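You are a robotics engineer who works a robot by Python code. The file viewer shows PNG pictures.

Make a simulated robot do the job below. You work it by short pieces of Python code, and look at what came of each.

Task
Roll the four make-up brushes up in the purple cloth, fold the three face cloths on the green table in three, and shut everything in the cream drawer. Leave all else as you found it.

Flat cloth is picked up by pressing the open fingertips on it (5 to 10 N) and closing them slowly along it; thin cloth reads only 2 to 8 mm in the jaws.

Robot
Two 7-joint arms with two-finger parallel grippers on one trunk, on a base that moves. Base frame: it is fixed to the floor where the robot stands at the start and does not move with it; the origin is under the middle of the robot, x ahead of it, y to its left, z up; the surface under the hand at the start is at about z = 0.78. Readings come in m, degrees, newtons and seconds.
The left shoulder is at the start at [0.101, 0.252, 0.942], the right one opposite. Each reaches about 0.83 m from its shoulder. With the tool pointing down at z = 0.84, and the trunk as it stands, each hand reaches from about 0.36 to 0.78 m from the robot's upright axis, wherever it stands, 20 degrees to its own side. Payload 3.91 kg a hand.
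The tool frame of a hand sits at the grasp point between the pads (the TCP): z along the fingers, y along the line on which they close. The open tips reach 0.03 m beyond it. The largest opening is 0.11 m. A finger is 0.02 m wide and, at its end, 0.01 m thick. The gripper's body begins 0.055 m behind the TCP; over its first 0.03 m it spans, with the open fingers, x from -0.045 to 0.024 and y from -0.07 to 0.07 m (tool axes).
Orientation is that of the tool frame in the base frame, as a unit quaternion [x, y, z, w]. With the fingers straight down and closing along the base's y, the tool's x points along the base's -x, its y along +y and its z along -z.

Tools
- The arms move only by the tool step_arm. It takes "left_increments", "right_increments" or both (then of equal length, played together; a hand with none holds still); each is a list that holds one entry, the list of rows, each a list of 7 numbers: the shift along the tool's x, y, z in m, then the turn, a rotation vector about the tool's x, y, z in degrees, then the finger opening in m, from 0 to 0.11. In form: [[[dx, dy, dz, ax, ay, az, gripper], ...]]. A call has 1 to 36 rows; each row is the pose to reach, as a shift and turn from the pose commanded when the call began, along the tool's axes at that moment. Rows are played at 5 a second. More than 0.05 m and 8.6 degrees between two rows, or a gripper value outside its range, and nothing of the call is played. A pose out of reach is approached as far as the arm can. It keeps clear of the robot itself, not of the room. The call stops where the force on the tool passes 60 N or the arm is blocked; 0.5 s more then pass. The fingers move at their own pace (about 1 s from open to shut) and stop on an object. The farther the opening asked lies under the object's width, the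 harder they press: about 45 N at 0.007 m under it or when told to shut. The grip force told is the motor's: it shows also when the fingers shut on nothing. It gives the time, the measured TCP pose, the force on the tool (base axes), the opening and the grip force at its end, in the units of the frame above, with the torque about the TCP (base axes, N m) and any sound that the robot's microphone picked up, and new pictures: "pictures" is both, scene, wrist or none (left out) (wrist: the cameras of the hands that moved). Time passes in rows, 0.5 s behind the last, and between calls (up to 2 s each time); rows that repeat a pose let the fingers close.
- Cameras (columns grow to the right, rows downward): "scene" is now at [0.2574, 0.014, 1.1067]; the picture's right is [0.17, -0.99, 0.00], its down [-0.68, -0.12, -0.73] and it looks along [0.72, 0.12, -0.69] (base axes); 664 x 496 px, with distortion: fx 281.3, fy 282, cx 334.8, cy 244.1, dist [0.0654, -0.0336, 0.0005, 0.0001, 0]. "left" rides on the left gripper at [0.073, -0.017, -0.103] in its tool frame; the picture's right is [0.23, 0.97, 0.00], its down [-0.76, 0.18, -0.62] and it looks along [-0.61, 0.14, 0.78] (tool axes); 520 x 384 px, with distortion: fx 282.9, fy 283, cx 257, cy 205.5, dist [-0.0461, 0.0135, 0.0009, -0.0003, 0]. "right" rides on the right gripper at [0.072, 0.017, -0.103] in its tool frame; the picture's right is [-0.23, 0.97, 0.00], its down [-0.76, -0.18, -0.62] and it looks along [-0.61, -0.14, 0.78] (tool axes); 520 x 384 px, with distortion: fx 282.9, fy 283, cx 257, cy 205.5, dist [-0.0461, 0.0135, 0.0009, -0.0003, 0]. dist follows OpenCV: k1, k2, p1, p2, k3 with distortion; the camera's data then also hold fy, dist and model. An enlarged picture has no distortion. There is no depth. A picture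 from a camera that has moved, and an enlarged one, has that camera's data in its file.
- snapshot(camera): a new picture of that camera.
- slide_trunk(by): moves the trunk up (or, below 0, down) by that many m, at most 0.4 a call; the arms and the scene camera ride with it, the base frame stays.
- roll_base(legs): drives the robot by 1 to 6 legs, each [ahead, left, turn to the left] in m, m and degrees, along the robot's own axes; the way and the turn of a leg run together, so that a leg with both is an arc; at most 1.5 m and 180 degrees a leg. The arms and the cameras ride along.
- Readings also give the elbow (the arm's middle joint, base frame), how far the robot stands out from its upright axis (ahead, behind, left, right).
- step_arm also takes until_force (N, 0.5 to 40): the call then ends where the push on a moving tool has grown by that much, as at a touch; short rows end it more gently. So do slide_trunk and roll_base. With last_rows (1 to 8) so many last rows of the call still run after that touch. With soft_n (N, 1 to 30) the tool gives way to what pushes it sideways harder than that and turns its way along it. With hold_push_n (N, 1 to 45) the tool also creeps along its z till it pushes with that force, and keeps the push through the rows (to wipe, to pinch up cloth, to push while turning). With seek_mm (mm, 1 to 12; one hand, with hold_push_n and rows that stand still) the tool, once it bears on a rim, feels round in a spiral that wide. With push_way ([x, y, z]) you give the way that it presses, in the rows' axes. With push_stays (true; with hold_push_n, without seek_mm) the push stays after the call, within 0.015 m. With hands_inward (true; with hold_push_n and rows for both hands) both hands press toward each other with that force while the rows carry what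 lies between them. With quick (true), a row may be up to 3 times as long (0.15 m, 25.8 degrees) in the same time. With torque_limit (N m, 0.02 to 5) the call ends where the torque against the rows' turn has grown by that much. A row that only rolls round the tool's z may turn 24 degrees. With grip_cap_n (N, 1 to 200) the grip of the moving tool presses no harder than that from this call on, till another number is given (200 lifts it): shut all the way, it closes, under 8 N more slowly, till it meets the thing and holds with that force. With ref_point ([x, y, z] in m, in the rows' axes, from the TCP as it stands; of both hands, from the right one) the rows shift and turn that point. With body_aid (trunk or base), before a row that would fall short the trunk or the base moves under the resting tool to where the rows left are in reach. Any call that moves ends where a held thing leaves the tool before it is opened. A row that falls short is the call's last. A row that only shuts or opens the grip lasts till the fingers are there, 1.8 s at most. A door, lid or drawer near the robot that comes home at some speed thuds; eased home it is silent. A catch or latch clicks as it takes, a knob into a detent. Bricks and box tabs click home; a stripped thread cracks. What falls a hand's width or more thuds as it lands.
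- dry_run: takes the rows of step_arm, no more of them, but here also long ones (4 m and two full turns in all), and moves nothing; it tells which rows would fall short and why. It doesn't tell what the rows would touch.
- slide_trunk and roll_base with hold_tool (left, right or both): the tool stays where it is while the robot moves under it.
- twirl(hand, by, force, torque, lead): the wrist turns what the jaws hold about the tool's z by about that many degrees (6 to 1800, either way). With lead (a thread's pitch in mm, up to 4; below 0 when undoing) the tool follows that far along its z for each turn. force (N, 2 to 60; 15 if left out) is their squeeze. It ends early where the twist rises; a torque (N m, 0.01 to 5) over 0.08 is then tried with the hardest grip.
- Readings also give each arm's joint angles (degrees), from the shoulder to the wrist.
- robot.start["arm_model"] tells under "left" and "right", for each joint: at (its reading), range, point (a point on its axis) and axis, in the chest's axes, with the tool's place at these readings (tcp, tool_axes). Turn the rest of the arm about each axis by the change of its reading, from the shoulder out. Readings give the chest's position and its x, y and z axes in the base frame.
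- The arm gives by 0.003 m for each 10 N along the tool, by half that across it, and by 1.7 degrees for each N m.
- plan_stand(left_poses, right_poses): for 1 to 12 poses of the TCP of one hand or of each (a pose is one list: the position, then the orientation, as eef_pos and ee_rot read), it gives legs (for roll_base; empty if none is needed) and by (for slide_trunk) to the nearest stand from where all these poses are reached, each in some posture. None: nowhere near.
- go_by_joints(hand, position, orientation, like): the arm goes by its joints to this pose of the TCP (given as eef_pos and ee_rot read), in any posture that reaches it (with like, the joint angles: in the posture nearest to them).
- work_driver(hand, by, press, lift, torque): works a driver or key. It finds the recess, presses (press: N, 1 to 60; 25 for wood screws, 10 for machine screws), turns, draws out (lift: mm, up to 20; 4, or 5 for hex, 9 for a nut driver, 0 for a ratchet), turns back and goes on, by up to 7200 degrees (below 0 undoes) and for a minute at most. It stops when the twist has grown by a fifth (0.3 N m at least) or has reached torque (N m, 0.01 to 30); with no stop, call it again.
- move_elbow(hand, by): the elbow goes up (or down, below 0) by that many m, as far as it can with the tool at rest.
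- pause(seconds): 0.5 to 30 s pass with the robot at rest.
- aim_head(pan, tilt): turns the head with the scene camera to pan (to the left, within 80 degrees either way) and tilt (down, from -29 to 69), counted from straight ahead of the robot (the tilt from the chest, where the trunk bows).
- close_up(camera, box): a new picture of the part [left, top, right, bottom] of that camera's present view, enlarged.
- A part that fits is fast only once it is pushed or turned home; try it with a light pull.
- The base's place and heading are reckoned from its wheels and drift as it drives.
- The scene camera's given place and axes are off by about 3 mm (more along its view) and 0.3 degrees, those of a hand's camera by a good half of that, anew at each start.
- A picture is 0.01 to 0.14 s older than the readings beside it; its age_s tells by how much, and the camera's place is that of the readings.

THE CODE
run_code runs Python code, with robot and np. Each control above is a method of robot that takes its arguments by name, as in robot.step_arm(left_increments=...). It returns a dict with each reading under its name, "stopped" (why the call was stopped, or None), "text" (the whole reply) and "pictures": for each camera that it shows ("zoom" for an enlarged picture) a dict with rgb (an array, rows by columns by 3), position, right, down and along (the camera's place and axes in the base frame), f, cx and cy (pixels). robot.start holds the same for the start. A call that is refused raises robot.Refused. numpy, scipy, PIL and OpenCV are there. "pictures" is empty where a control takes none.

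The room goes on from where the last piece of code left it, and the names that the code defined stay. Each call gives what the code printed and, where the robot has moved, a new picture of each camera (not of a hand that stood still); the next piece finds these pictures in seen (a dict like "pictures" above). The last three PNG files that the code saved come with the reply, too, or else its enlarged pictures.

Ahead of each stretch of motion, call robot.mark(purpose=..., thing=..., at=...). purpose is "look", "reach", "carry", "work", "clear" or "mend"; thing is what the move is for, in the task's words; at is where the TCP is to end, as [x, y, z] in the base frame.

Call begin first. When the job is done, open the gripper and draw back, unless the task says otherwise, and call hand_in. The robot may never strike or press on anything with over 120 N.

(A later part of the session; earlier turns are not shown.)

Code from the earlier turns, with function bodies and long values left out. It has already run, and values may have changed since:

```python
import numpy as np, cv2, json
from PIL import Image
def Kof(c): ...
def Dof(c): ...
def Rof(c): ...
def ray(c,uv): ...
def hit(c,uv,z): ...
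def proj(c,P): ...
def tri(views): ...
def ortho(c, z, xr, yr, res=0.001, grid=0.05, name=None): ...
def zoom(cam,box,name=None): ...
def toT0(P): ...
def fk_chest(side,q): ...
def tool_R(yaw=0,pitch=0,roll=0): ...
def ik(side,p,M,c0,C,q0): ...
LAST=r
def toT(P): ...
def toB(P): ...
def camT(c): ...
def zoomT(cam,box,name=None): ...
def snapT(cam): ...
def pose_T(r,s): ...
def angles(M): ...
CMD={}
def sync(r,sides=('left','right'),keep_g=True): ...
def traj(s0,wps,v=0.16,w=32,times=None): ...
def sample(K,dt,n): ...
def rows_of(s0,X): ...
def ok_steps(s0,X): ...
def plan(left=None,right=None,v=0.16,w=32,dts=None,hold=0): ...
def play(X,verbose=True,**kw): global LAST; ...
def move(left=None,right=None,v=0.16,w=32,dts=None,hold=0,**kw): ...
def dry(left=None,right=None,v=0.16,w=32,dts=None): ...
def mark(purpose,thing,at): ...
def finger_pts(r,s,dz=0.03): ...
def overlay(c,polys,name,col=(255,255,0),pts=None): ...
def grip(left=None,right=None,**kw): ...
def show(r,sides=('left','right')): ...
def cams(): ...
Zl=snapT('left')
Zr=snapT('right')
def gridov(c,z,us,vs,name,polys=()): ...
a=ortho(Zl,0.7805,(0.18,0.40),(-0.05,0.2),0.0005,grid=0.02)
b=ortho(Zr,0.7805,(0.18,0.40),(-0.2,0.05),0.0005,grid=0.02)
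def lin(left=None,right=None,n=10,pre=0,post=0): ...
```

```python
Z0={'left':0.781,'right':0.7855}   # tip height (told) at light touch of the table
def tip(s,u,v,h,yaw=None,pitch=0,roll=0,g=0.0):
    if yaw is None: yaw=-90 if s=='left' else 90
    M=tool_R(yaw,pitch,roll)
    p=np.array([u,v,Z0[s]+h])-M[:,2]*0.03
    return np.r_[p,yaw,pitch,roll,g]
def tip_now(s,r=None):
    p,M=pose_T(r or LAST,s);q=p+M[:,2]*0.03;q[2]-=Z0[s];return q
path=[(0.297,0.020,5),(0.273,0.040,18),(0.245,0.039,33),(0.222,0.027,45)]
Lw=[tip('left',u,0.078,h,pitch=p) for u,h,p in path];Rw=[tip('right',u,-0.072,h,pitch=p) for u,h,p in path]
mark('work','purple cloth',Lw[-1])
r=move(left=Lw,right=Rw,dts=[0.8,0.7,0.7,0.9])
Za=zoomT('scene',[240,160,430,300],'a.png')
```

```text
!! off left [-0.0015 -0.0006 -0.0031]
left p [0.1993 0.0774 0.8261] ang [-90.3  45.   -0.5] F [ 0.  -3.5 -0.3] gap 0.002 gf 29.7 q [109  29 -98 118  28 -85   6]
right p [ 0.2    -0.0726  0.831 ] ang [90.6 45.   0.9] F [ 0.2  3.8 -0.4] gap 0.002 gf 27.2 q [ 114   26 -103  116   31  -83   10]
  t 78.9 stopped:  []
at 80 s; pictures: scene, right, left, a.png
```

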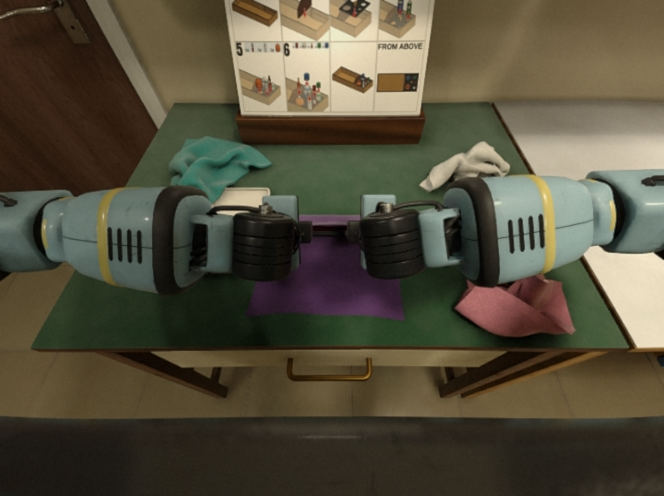

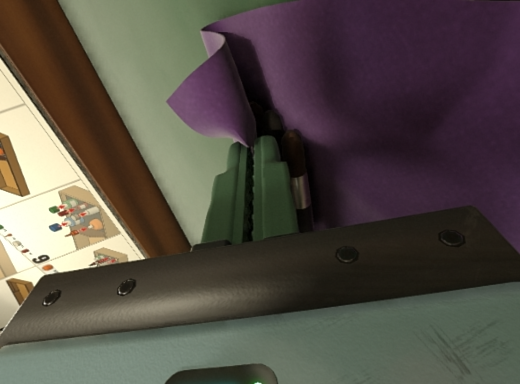

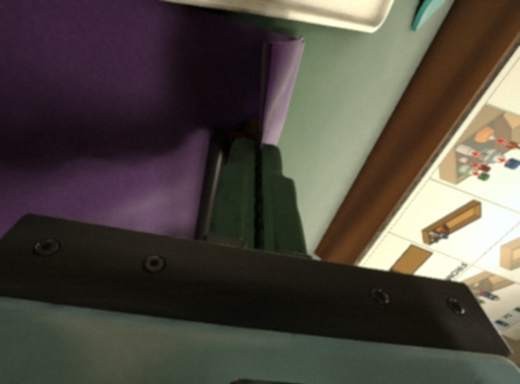

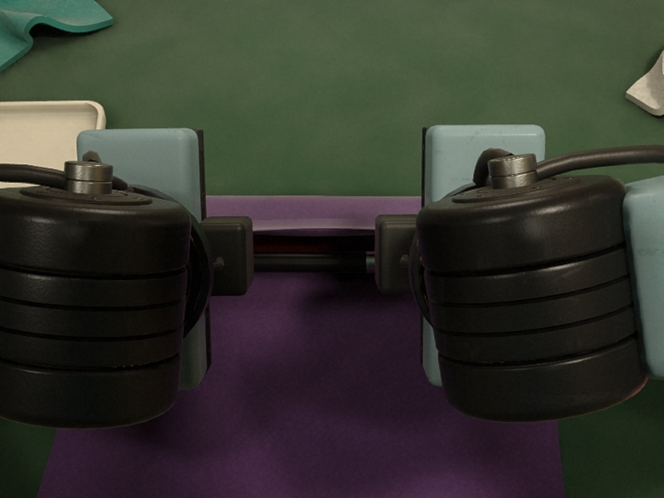

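```python
print('rear',hit(Za,(315,196),0.795),'black',hit(Za,(315,262),0.788),'red',hit(Za,(315,243),0.788),'edge',hit(Za,(315,228),0.815))
print(tip_now('left'),tip_now('right'))
def bright(c,name,gain=1.0,gam=0.6):
    im=(np.clip((c['rgb']/255.)**gam*gain,0,1)*255).astype(np.uint8);Image.fromarray(im).save(name)
bright(zoomT('left',[150,10,370,240]),'a.png');bright(zoomT('right',[140,0,380,240]),'b.png');bright(zoomT('scene',[295,200,370,260]),'c.png')
```

```text
rear [0.2574 0.0033 0.795 ] black [0.2141 0.0031 0.788 ] red [0.2279 0.0032 0.788 ] edge [0.217  0.0027 0.815 ]
[0.2205 0.0772 0.0239] [ 0.2212 -0.0723  0.0243]
at 83 s; pictures: a.png, b.png, c.png
```

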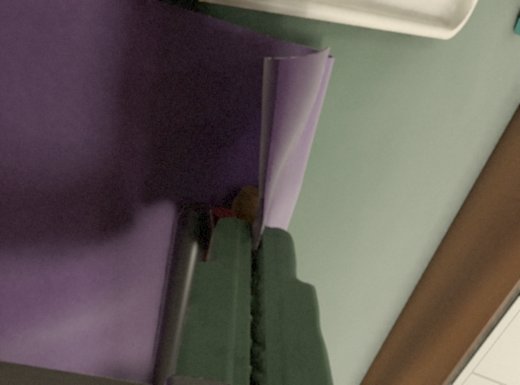

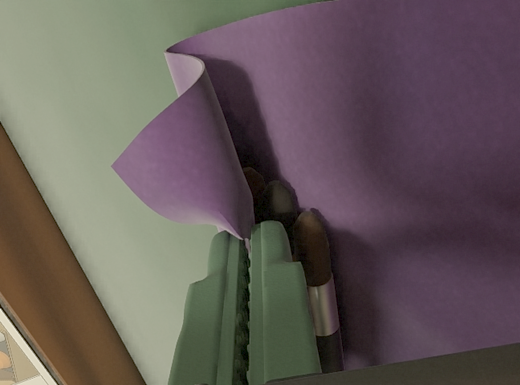

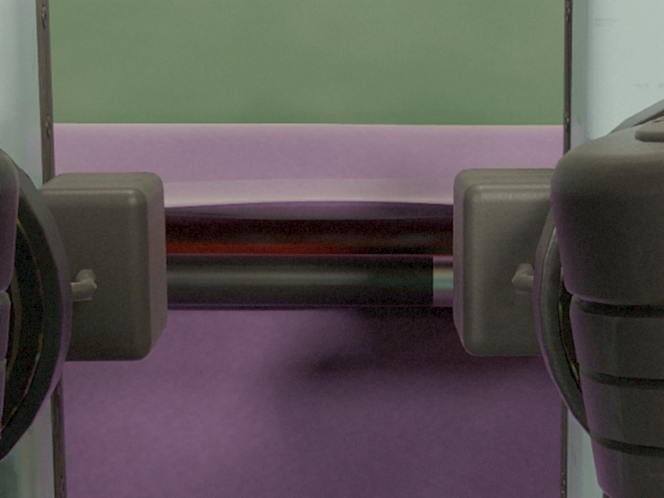

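```python
sync(LAST)
Lw=[tip('left',0.208,0.0772,0.027,pitch=47),tip('left',0.196,0.0772,0.025,pitch=48)];Rw=[tip('right',0.208,-0.0718,0.027,pitch=47),tip('right',0.196,-0.0718,0.025,pitch=48)]
mark('work','purple cloth',Lw[-1])
r=move(left=Lw,right=Rw,dts=[0.7,0.7])
bright(zoomT('left',[150,10,370,240]),'a.png');bright(zoomT('right',[140,0,380,240]),'b.png');Za=zoomT('scene',[285,200,380,275]);bright(Za,'c.png')
```

```text
left p [0.174  0.0776 0.8259] ang [-90.2  47.9  -0.1] F [ 0.6 -3.  -0.4] gap 0.002 gf 29.2 q [ 109   29 -101  123   24  -90   10]
right p [ 0.1732 -0.0716  0.8305] ang [90.2 48.   0.1] F [ 0.1  3.6 -0.4] gap 0.002 gf 27.4 q [ 114   25 -105  122   27  -89   15]
  t 84.4 stopped:  []
at 87 s; pictures: scene, right, left, a.png, b.png, c.png
```

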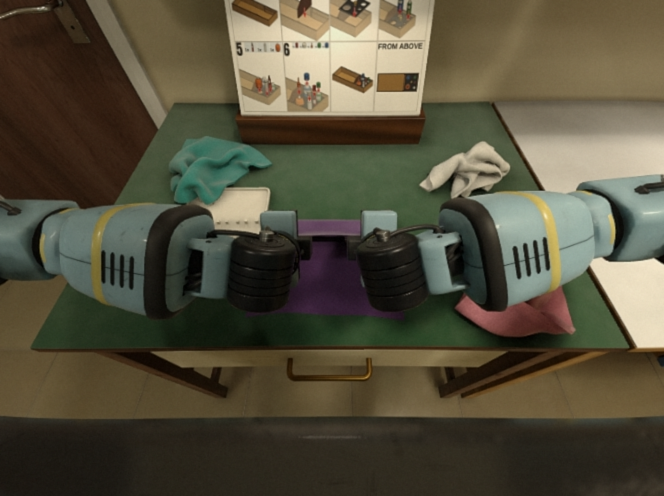

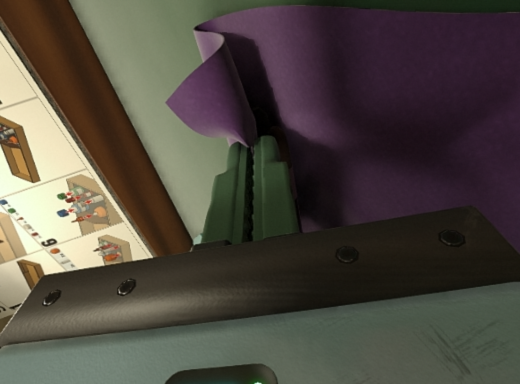

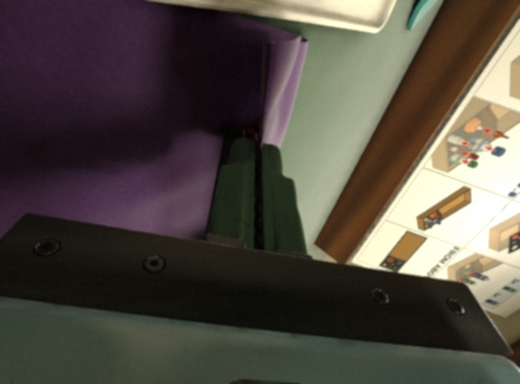

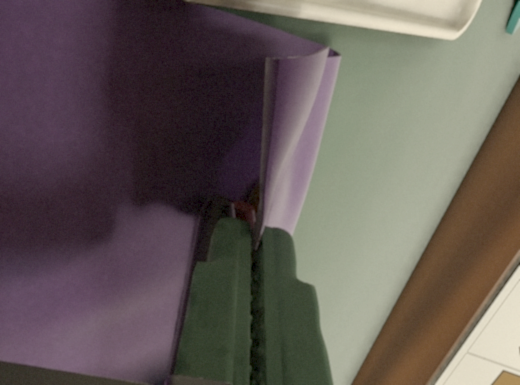

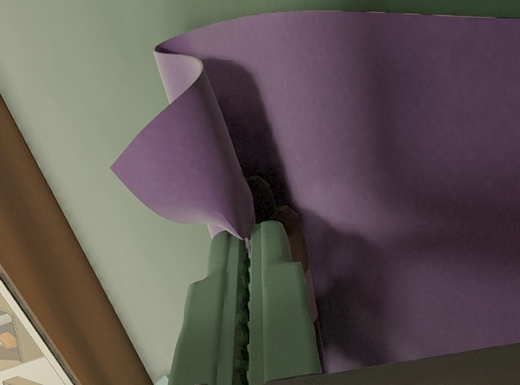

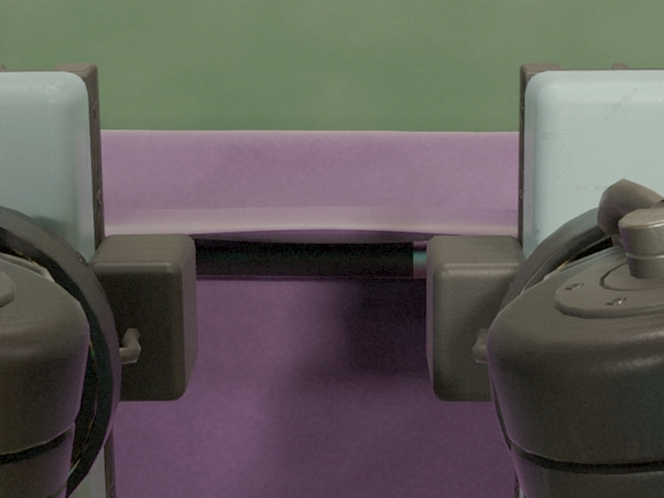

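```python
print('rear',hit(Za,(315,131),0.797),'black',hit(Za,(315,258),0.788),'edge',hit(Za,(315,230),0.815))
print(tip_now('left'),tip_now('right'))
c=cams();print('near edge',hit(c['scene'],(330,316),0.781))
print('left loop end',hit(c['left'],(306,42),0.787),'right',hit(c['right'],(195,29),0.79))
```

```text
rear [0.2429 0.0036 0.797 ] black [0.2016 0.0034 0.788 ] edge [0.1916 0.0029 0.815 ]
[0.1963 0.0776 0.0248] [ 0.1955 -0.0716  0.0249]
near edge [0.0476 0.0021 0.781 ]
left loop end [0.2403 0.1307 0.787 ] right [ 0.2506 -0.1339  0.79  ]
at 87 s; pictures: none, as the robot has not moved
```

```python
def opened(s,g,keep=+1,extra=(0,0,0)):
    """state with opening g where the finger on the side keep*(world dir) stays"""
    x=CMD[s].copy();M=tool_R(*x[3:6]);y=M[:,1]
    d=np.array(keep,float)
    sg=np.sign(y@d)
    x[:3]=x[:3]-sg*y*(g-max(x[6],0.002))/2+np.array(extra);x[6]=g;return x
mark('clear','purple cloth',CMD['left'])
r=move(left=[opened('left',0.03,(-1,0,0),(-0.004,0,-0.004))],right=[opened('right',0.03,(-1,0,0),(-0.004,0,-0.004))],dts=[0.8])
bright(zoomT('left',[150,10,370,240]),'a.png');bright(zoomT('right',[140,0,380,240]),'b.png');Za=zoomT('scene',[285,200,380,275]);bright(Za,'c.png')
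```

```text
left p [0.1796 0.0782 0.8321] ang [-89.5  47.9   0.8] F [-0.2  0.1 -0.7] gap 0.0299 gf 0.1 q [ 109   29 -100  123   25  -90   10]
right p [ 0.179  -0.0724  0.8359] ang [89.4 48.1 -0.8] F [-0.1  0.2 -0.3] gap 0.03 gf 0.0 q [ 114   25 -105  121   28  -89   14]
  t 88.9 stopped:  []
at 89 s; pictures: scene, right, left, a.png, b.png, c.png
```

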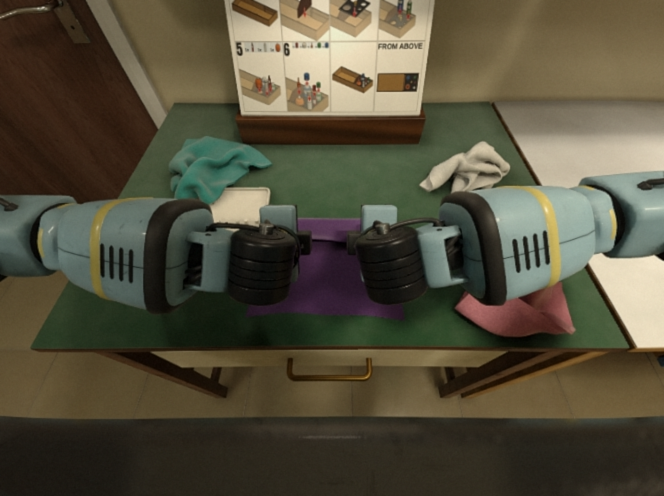

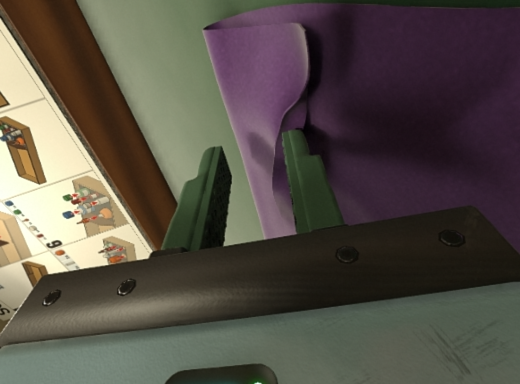

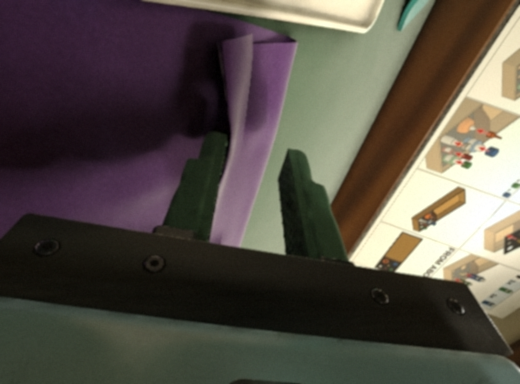

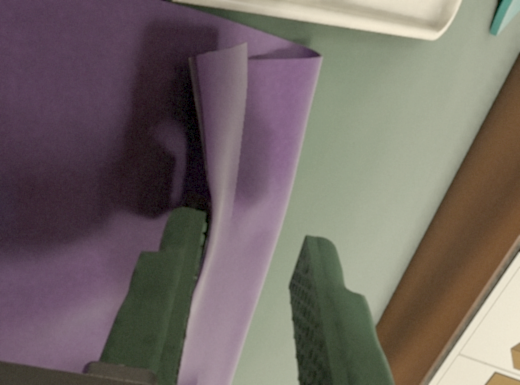

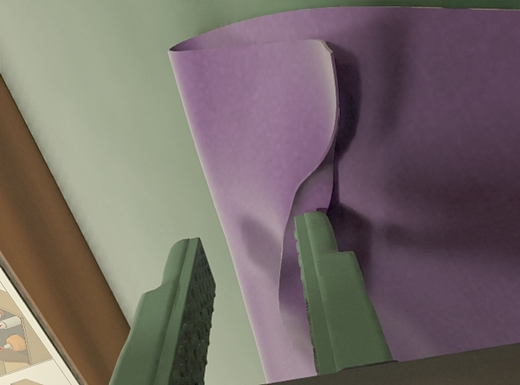

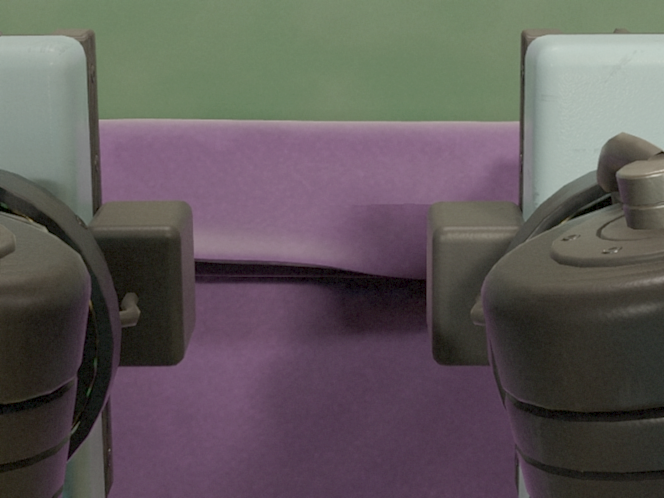

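```python
Lw=[tip('left',0.175,0.075,0.036,pitch=42,g=0.04),tip('left',0.165,0.068,0.05,pitch=20,g=0.06),tip('left',0.195,0.062,0.055,pitch=0,g=0.085)]
Rw=[tip('right',0.175,-0.07,0.036,pitch=42,g=0.04),tip('right',0.165,-0.063,0.05,pitch=20,g=0.06),tip('right',0.195,-0.056,0.055,pitch=0,g=0.085)]
mark('clear','purple cloth',Lw[-1])
r=move(left=Lw,right=Rw,dts=[0.8,0.7,0.8])
bright(zoomT('left',[120,0,420,240]),'a.png');bright(zoomT('right',[120,0,420,240]),'b.png');Za=zoomT('scene',[240,180,420,330]);bright(Za,'c.png')
```

```text
left p [0.1956 0.0629 0.8657] ang [-89.7   0.    0.2] F [-0.1  0.1 -0.3] gap 0.0858 gf 0.0 q [113  22 -83  92  82 -94 -20]
right p [ 0.1948 -0.0561  0.8696] ang [89.5 -0.2 -0.1] F [ 0.   0.1 -0.3] gap 0.085 gf 0.1 q [116  18 -87  90  86 -92 -19]
  t 92.0 stopped:  []
at 92 s; pictures: scene, right, left, a.png, b.png, c.png
```

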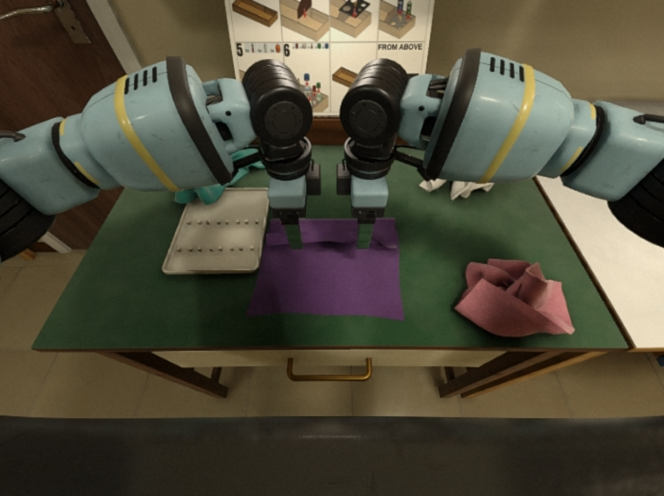

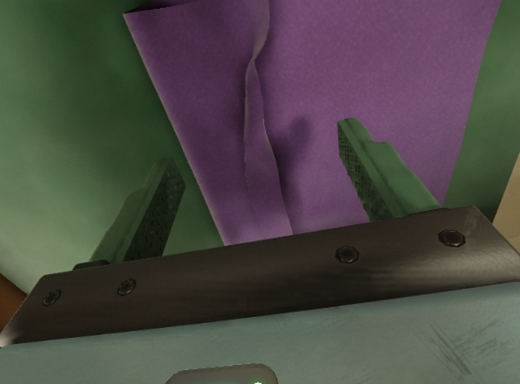

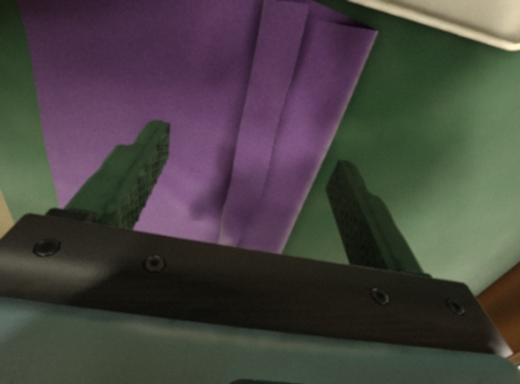

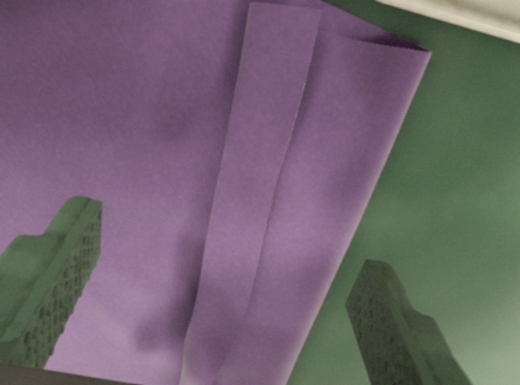

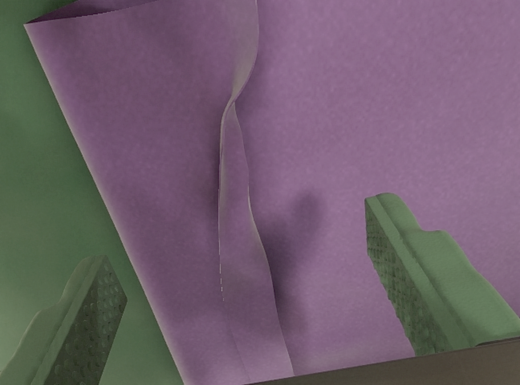

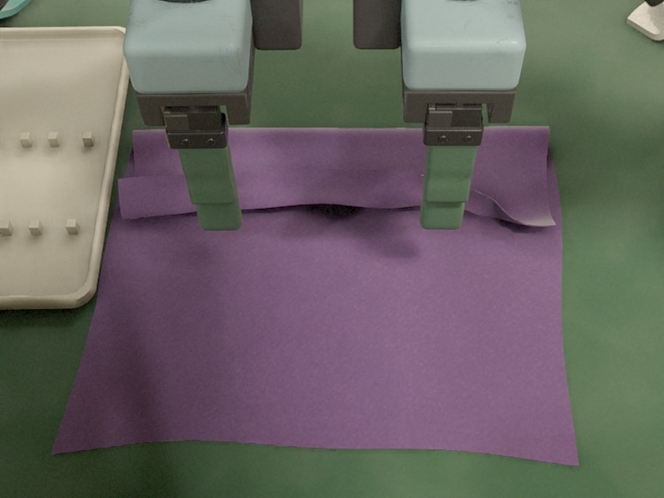

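```python
c=cams()
print('rear left',tri([(Za,(134,129)),(c['left'],(377,29))]))
print('rear right',tri([(Za,(549,126)),(c['right'],(124,13))]))
print('hem left',tri([(Za,(119,179)),(c['left'],(308,1))]))
print('crest left',tri([(Za,(122,218)),(c['left'],(265,1))]))
for h in (0.787,0.795,0.803):
    print(h,'rearL',hit(c['left'],(318,168),h),'rearR',hit(c['right'],(190,160),h),'rearS',hit(Za,(330,128),h),'| frontL',hit(c['left'],(236,160),h),'frontR',hit(c['right'],(273,160),h),'frontS',hit(Za,(265,210),h))
```

```text
rear left (array([0.2495, 0.1292, 0.7897]), array([0.0039, 0.0039]))
rear right (array([ 0.2503, -0.1331,  0.7924]), array([0.0029, 0.0029]))
hem left (array([0.2066, 0.1317, 0.7961]), array([0.0039, 0.0039]))
crest left (array([0.1852, 0.1275, 0.7878]), array([0.0026, 0.0026]))
0.787 rearL [0.248  0.0395 0.787 ] rearR [ 0.2497 -0.0402  0.787 ] rearS [0.2552 0.0048 0.787 ] | frontL [0.1872 0.0319 0.787 ] frontR [ 0.1898 -0.0255  0.787 ] frontS [0.1925 0.0423 0.787 ]
0.795 rearL [0.2449 0.0437 0.795 ] rearR [ 0.2466 -0.044   0.795 ] rearS [0.2484 0.0046 0.795 ] | frontL [0.1868 0.0364 0.795 ] frontR [ 0.1892 -0.0299  0.795 ] frontS [0.1869 0.0414 0.795 ]
0.803 rearL [0.2419 0.0479 0.803 ] rearR [ 0.2435 -0.0478  0.803 ] rearS [0.2417 0.0044 0.803 ] | frontL [0.1864 0.0409 0.803 ] frontR [ 0.1887 -0.0344  0.803 ] frontS [0.1812 0.0406 0.803 ]
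at 92 s; pictures: none, as the robot has not moved
```

```python
VL,VR=0.062,-0.053
def both(u,h,pitch=0,g=0.0,du=0.0): return tip('left',u,VL,h,pitch=pitch,g=g),tip('right',u+du,VR,h,pitch=pitch,g=g)
a,b=both(0.220,0.028,0,0.061,0.001);a2,b2=both(0.220,0.0035,0,0.061,0.001)
mark('reach','brushes in the purple cloth',a2)
r=move(left=[a,a2],right=[b,b2],dts=[0.8,0.9],grip_cap_n=10)
mark('work','brushes in the purple cloth',a2)
a,b=both(0.2335,0.0035,0,0.028,0.001)
r=play(lin(left=a,right=b,n=10,post=1))
def look3(box=(240,180,420,330),wl=(130,0,390,240)):
    global ZL,ZR,ZS
    ZL=zoomT('left',wl);ZR=zoomT('right',wl);ZS=zoomT('scene',box)
    bright(ZL,'a.png');bright(ZR,'b.png');bright(ZS,'c.png')
look3()
```

```text
left p [0.2208 0.0631 0.814 ] ang [-89.7  -0.2   0.4] F [-0.2  0.4 -0.1] gap 0.0619 gf 0.1 q [110  19 -86  83  79 -89 -26]
right p [ 0.2215 -0.0537  0.8179] ang [89.5 -0.1 -0.6] F [-0.2  0.2 -0.1] gap 0.061 gf 0.2 q [112  15 -89  80  81 -88 -24]
  t 94.1 stopped:  []
left p [0.2344 0.063  0.8143] ang [-89.8   0.1   0.4] F [-0.   0.4  0.3] gap 0.0273 gf 3.8 q [110  18 -86  80  79 -89 -28]
right p [ 0.2348 -0.0538  0.8189] ang [89.7  0.  -0.6] F [-0.4 -0.1  0.3] gap 0.0273 gf 4.0 q [112  14 -89  77  81 -88 -27]
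  t 96.8 stopped:  ['heard: thud']
at 97 s; pictures: scene, right, left, a.png, b.png, c.png
```

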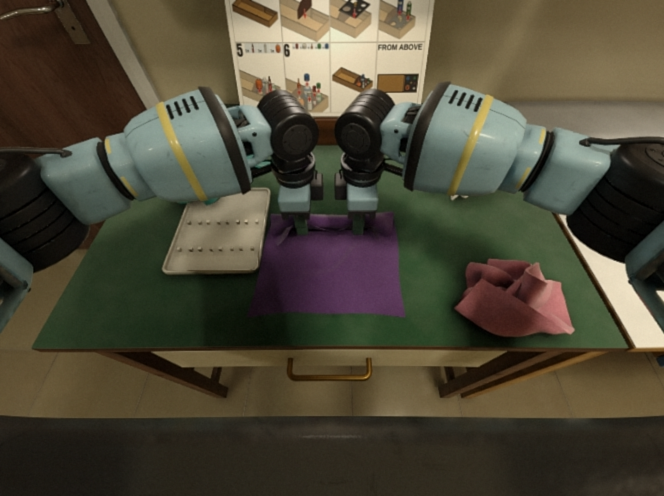

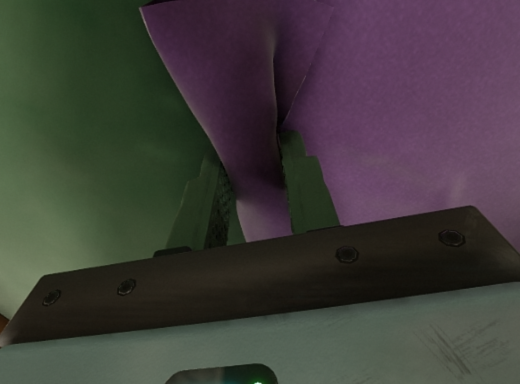

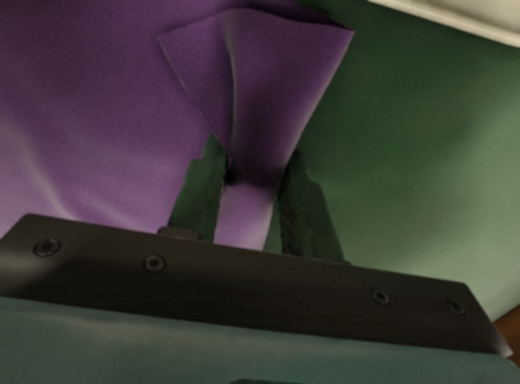

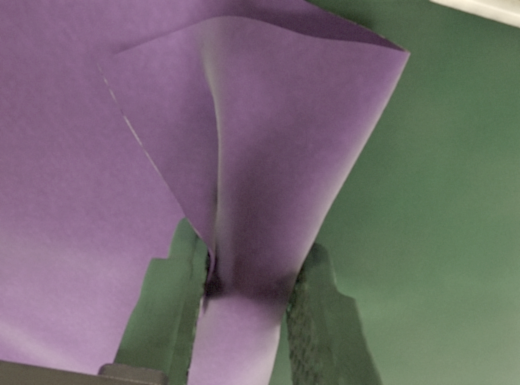

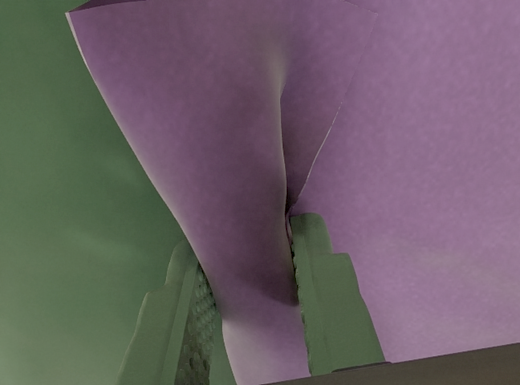

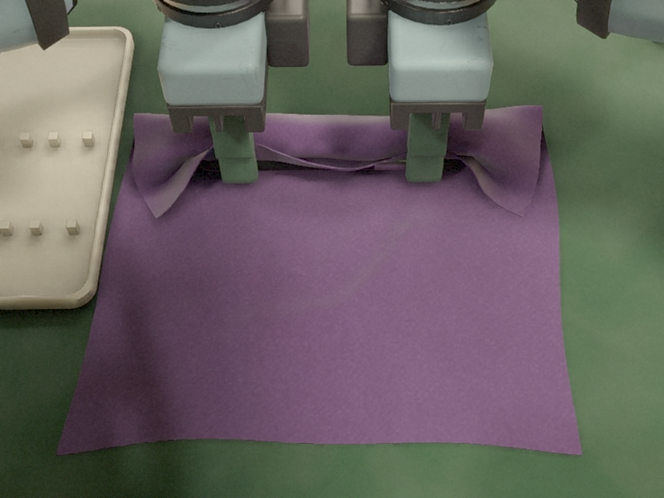

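```python
Zq=zoomT('scene',[270,195,340,247]);bright(Zq,'a.png',1.2,0.5)
Zq2=zoomT('scene',[325,195,395,247]);bright(Zq2,'b.png',1.2,0.5)
bright(zoomT('left',[190,110,320,210]),'c.png',1.2,0.5)
```

```text
at 97 s; pictures: a.png, b.png, c.png
```

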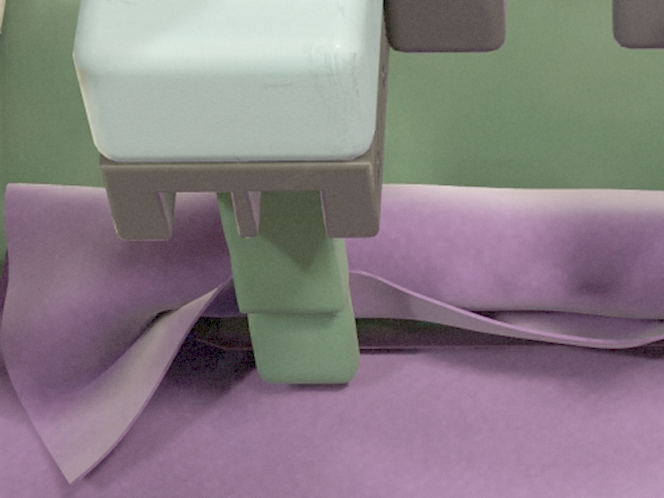

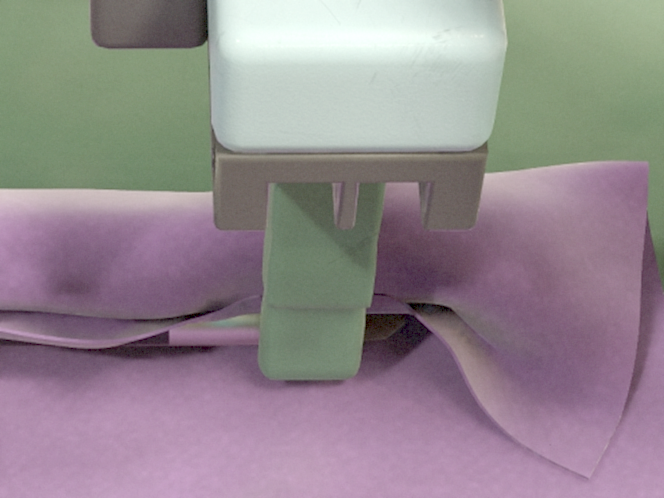

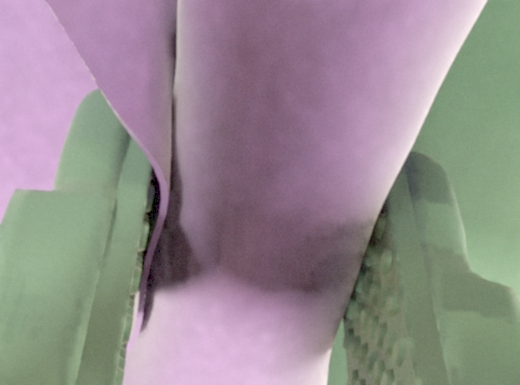

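```python
E=0.010  # tips beyond the bundle's middle
def onroll(s,uc,hc,pitch,g,e=E,v=None):
    M=tool_R(-90 if s=='left' else 90,pitch,0)
    q=np.array([uc,0,hc])+M[:,2]*e
    vv=(VL if s=='left' else VR) if v is None else v
    return tip(s,q[0]+(0.001 if s=='right' else 0),vv,q[2],pitch=pitch,g=g)
dry(left=[onroll('left',0.215,0.03,50,0.0),onroll('left',0.215,0.035,-40,0.0)],right=[onroll('right',0.215,0.03,50,0.0),onroll('right',0.215,0.035,-40,0.0)])
r=grip(left=0.015,right=0.015,grip_cap_n=16)
```

```text
26 rows; every row is in reach
left p [0.2359 0.0632 0.8141] ang [-89.7   0.2   0.3] F [ 4.6 -0.5 -0.1] gap 0.025 gf 13.1 q [110  18 -86  80  79 -89 -28]
right p [ 0.2364 -0.0536  0.8182] ang [90.   0.3 -0.6] F [ 2.9  0.8 -0.4] gap 0.0247 gf 13.1 q [112  14 -89  77  81 -87 -27]
  t 98.0 stopped:  []
at 98 s; pictures: scene
```

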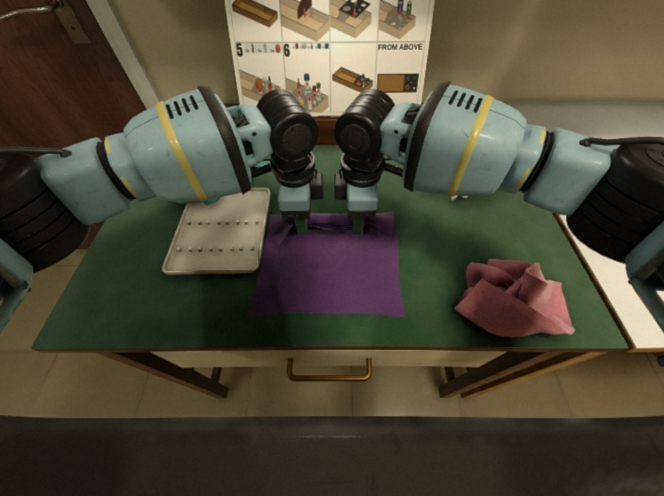

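```python
P=[(0.232,0.020,10),(0.225,0.027,30),(0.217,0.030,50)]
Lw=[onroll('left',u,h,p,0.015) for u,h,p in P];Rw=[onroll('right',u,h,p,0.015) for u,h,p in P]
mark('work','brushes in the purple cloth',Lw[-1])
r=move(left=Lw,right=Rw,dts=[0.7,0.7,0.9])
look3(box=(280,190,380,265))
```

```text
left p [0.2021 0.0627 0.8231] ang [-90.2  49.9   0.1] F [ 0.2 -2.3 -0.6] gap 0.025 gf 13.4 q [ 108   26 -100  117   22  -87    8]
right p [ 0.2029 -0.053   0.8272] ang [90.  49.8 -0.3] F [ 0.1  2.1 -0.4] gap 0.0247 gf 13.0 q [ 113   21 -104  114   26  -86   13]
  t 102.1 stopped:  []
at 104 s; pictures: scene, right, left, a.png, b.png, c.png
```

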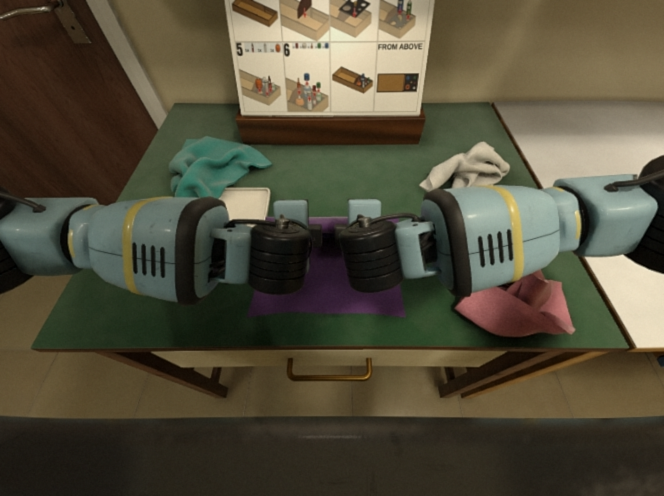

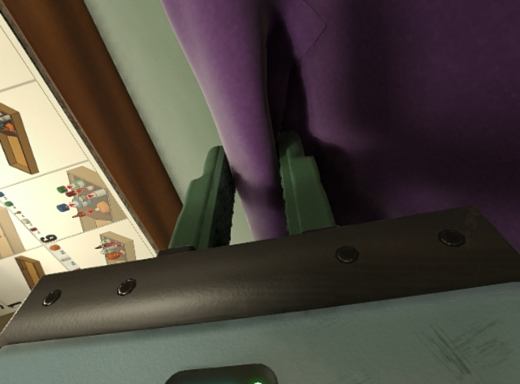

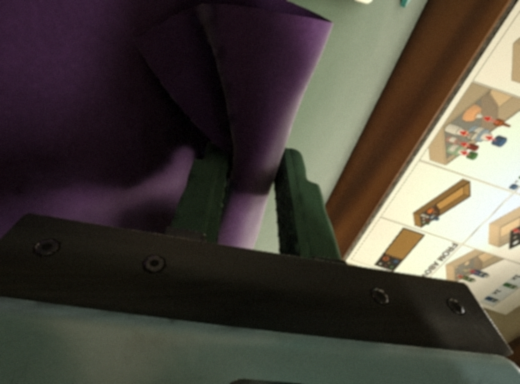

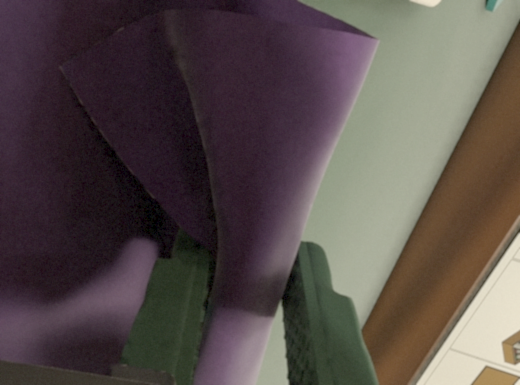

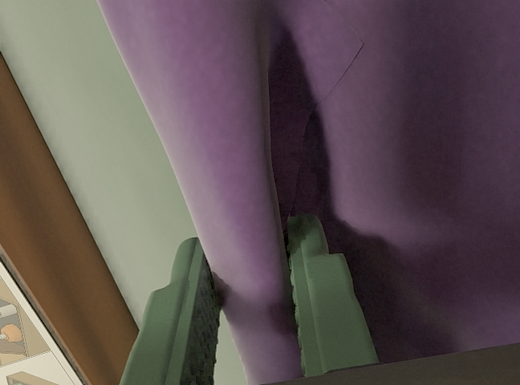

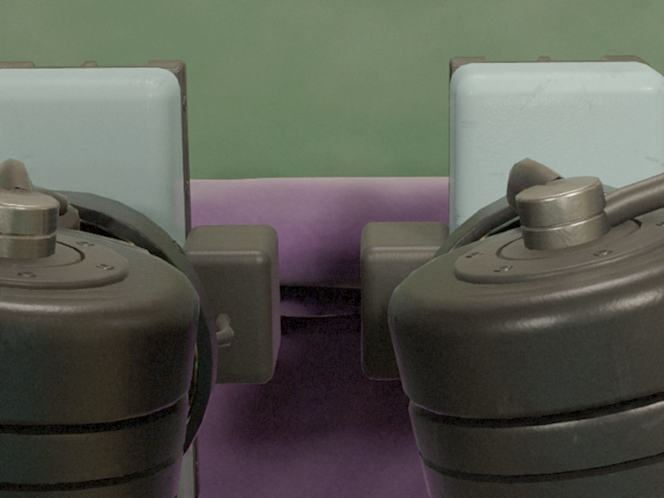

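```python
UC,HC=0.217,0.030
mark('work','brushes in the purple cloth',onroll('left',UC,HC,-40,0.04))
r=move(left=[onroll('left',UC+0.001,HC+0.0015,48,0.039),onroll('left',UC,HC+0.001,5,0.042),onroll('left',UC,HC+0.001,-40,0.040)],dts=[0.6,1.2,1.4])
look3(box=(260,180,410,290))
```

```text
left p [0.2298 0.0627 0.8267] ang [-89.9 -39.    0.3] F [-0.5  0.3  0.4] gap 0.0408 gf 0.0 q [ 112   -9  -90   15  103 -116  -62]
  t 109.5 stopped:  []
at 110 s; pictures: scene, left, a.png, b.png, c.png
```

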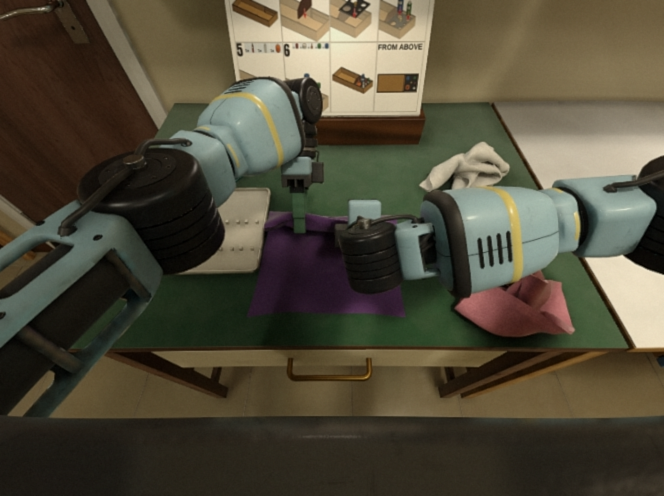

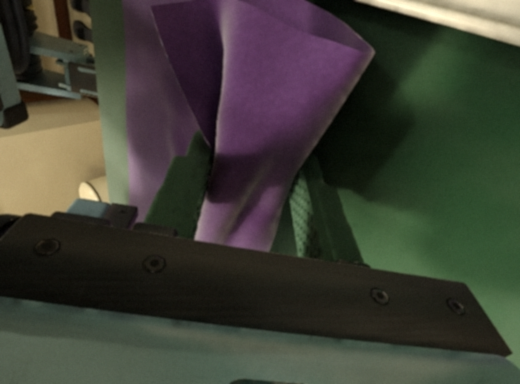

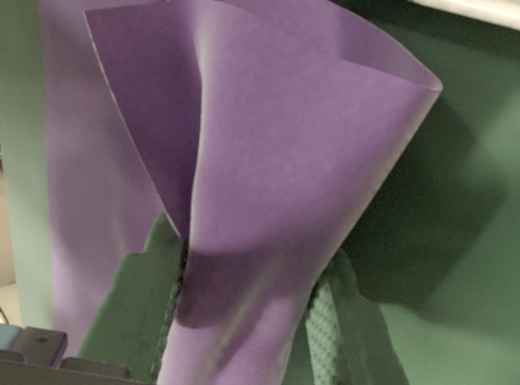

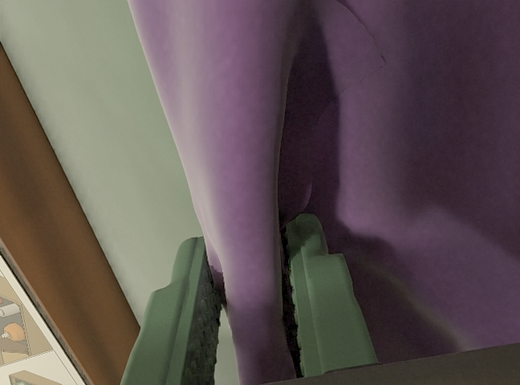

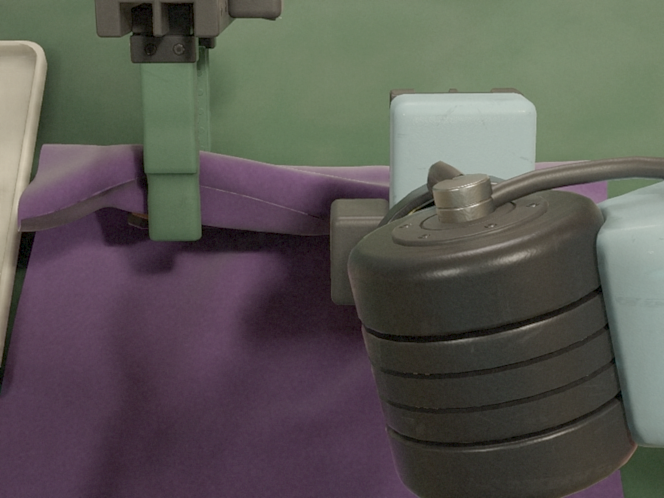

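```python
Zq=zoomT('scene',[262,200,342,260]);bright(Zq,'a.png',1.3,0.5)
bright(snapT('right'),'b.png',1.2,0.5)
bright(zoomT('right',[190,110,330,250]),'c.png',1.2,0.5)
print(LAST['right_finger_gap'],LAST['right_finger_force'],LAST['right_force'],LAST['right_wrist_torque'])
```

```text
0.0244 13.6 [0.1, 0.2, -1.0] [-0.04, -0.04, -0.06]
at 110 s; pictures: a.png, b.png, c.png
```

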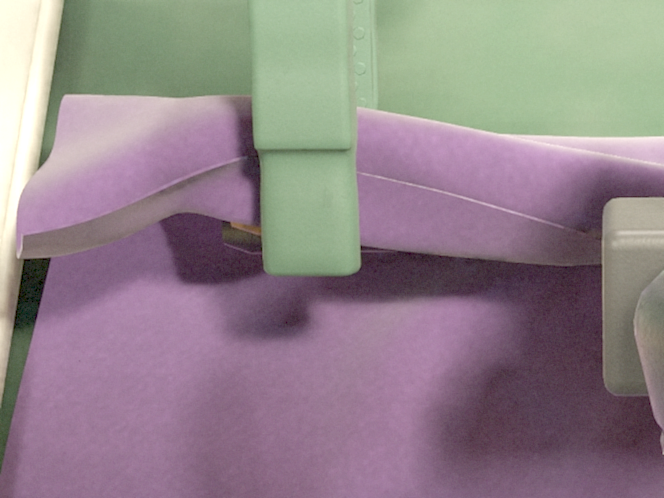

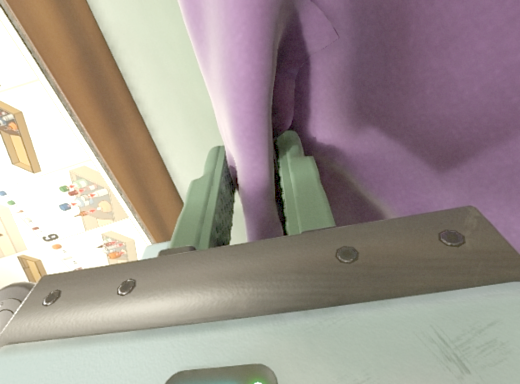

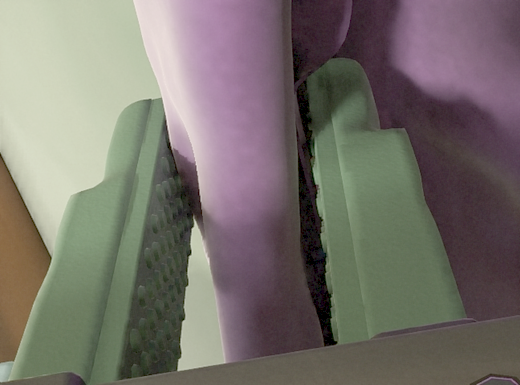

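```python
for n,p in [('yellow',(232,227)),('black',(225,238)),('black edge',(375,252)),('flap crest',(400,252)),('hem edge',(400,178)),('top',(400,115)),('fingertip',(312,274))]:
    print(n,[hit(Zq,p,z).round(4).tolist() for z in (0.787,0.80,0.815)])
overlay(Zq,finger_pts(LAST,'left'),'a.png')
print(finger_pts(LAST,'left'))
```

```text
yellow [[0.232, 0.0849, 0.787], [0.2216, 0.0823, 0.8], [0.2097, 0.0792, 0.815]]
black [[0.2285, 0.0863, 0.787], [0.2183, 0.0836, 0.8], [0.2065, 0.0805, 0.815]]
black edge [[0.2242, 0.0494, 0.787], [0.2141, 0.0478, 0.8], [0.2024, 0.0459, 0.815]]
flap crest [[0.2242, 0.0433, 0.787], [0.2141, 0.0419, 0.8], [0.2024, 0.0402, 0.815]]
hem edge [[0.2475, 0.0444, 0.787], [0.2367, 0.043, 0.8], [0.2243, 0.0413, 0.815]]
top [[0.2682, 0.0454, 0.787], [0.2568, 0.044, 0.8], [0.2437, 0.0423, 0.815]]
fingertip [[0.2175, 0.0642, 0.787], [0.2076, 0.0622, 0.8], [0.1961, 0.0599, 0.815]]
[array([[0.2268, 0.0529, 0.7905],
       [0.2267, 0.0729, 0.7906],
       [0.2345, 0.073 , 0.7843],
       [0.2345, 0.053 , 0.7842]]), array([[0.1951, 0.0527, 0.8162],
       [0.195 , 0.0727, 0.8163],
       [0.1873, 0.0727, 0.8226],
       [0.1873, 0.0527, 0.8225]])]
at 110 s; pictures: a.png
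```

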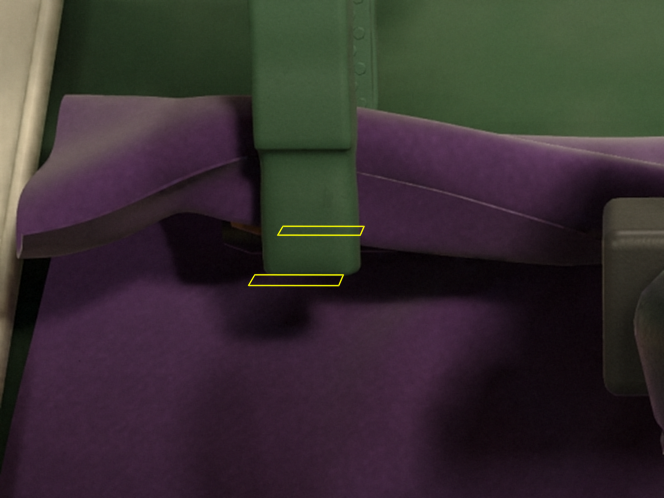

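```python
UC,HC=0.175,0.072
P=[(0.205,0.048,58),(0.188,0.066,70),(UC,HC,80)]
Lw=[onroll('left',u,h,-40,0.044) for u,h,p in P];Rw=[onroll('right',u,h,p,0.015) for u,h,p in P]
rr=dry(left=Lw,right=Rw,dts=[0.7,0.6,0.7])
if 'every row is in reach' in rr['text']:
    mark('work','brushes in the purple cloth',Rw[-1])
    r=move(left=Lw,right=Rw,dts=[0.7,0.6,0.7])
    look3(box=(250,170,400,285))
```

```text
10 rows; every row is in reach
left p [0.1883 0.0627 0.8679] ang [-89.9 -39.    0.4] F [0.1 0.2 0.7] gap 0.0439 gf 0.5 q [ 118    8  -96   54  120 -110  -40]
right p [ 0.1567 -0.0533  0.8602] ang [89.1 80.1 -1.4] F [ 0.3  0.4 -0.9] gap 0.0244 gf 13.1 q [ 111   16 -118  123   -8 -109   24]
  t 112.2 stopped:  []
at 113 s; pictures: scene, right, left, a.png, b.png, c.png
```

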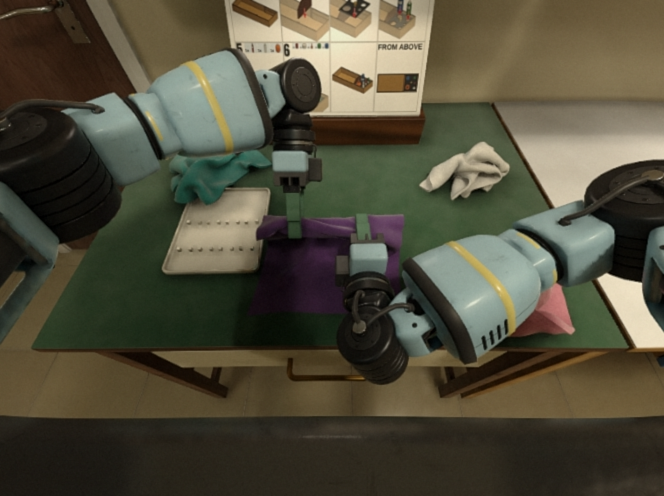

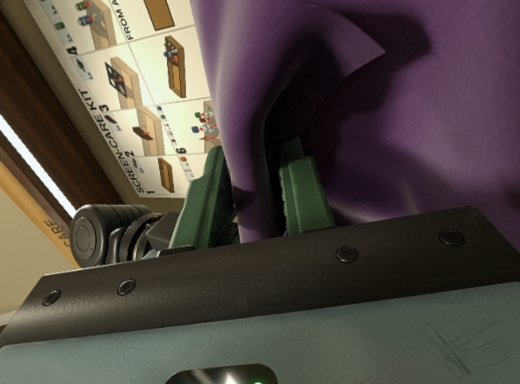

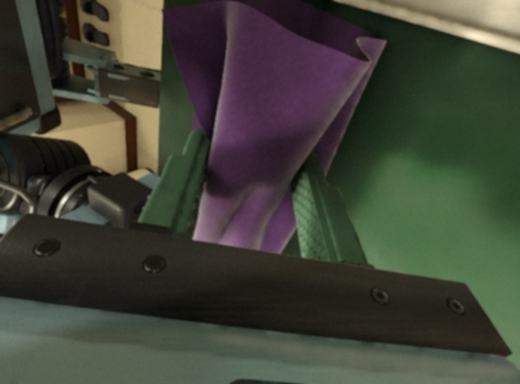

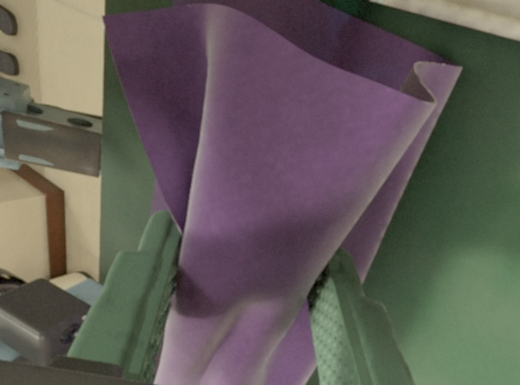

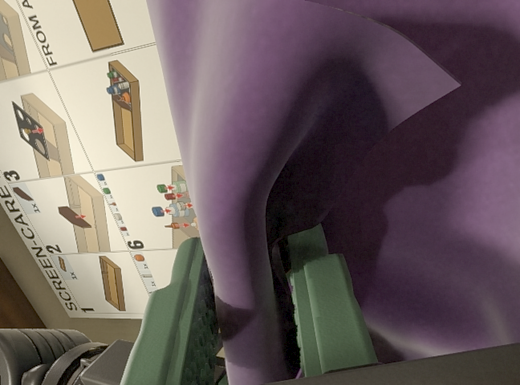

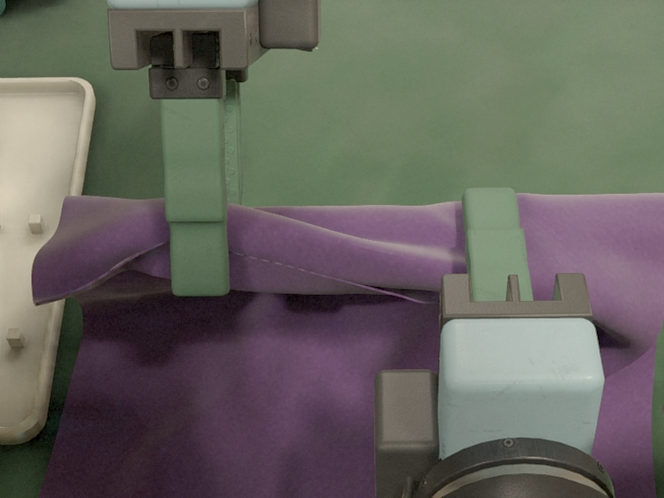

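```python
x=CMD['left'].copy();x[6]=0.015
r=play(lin(left=x,n=6,post=1),grip_cap_n=14)
show(r,('right',))
look3(box=(250,170,400,285))
```

```text
left p [0.1882 0.0638 0.8673] ang [-89.7 -39.3  -0.3] F [0.6 1.7 0.2] gap 0.0241 gf 12.7 q [ 117    8  -96   54  120 -110  -40]
  t 115.9 stopped:  []
right p [ 0.157  -0.0534  0.8603] ang [89.  80.  -1.5] F [-0.3 -1.1 -0.9] gap 0.0243 gf 13.4 q [ 111   16 -118  123   -8 -109   24]
  t 115.9 stopped:  []
at 118 s; pictures: scene, left, a.png, b.png, c.png
```

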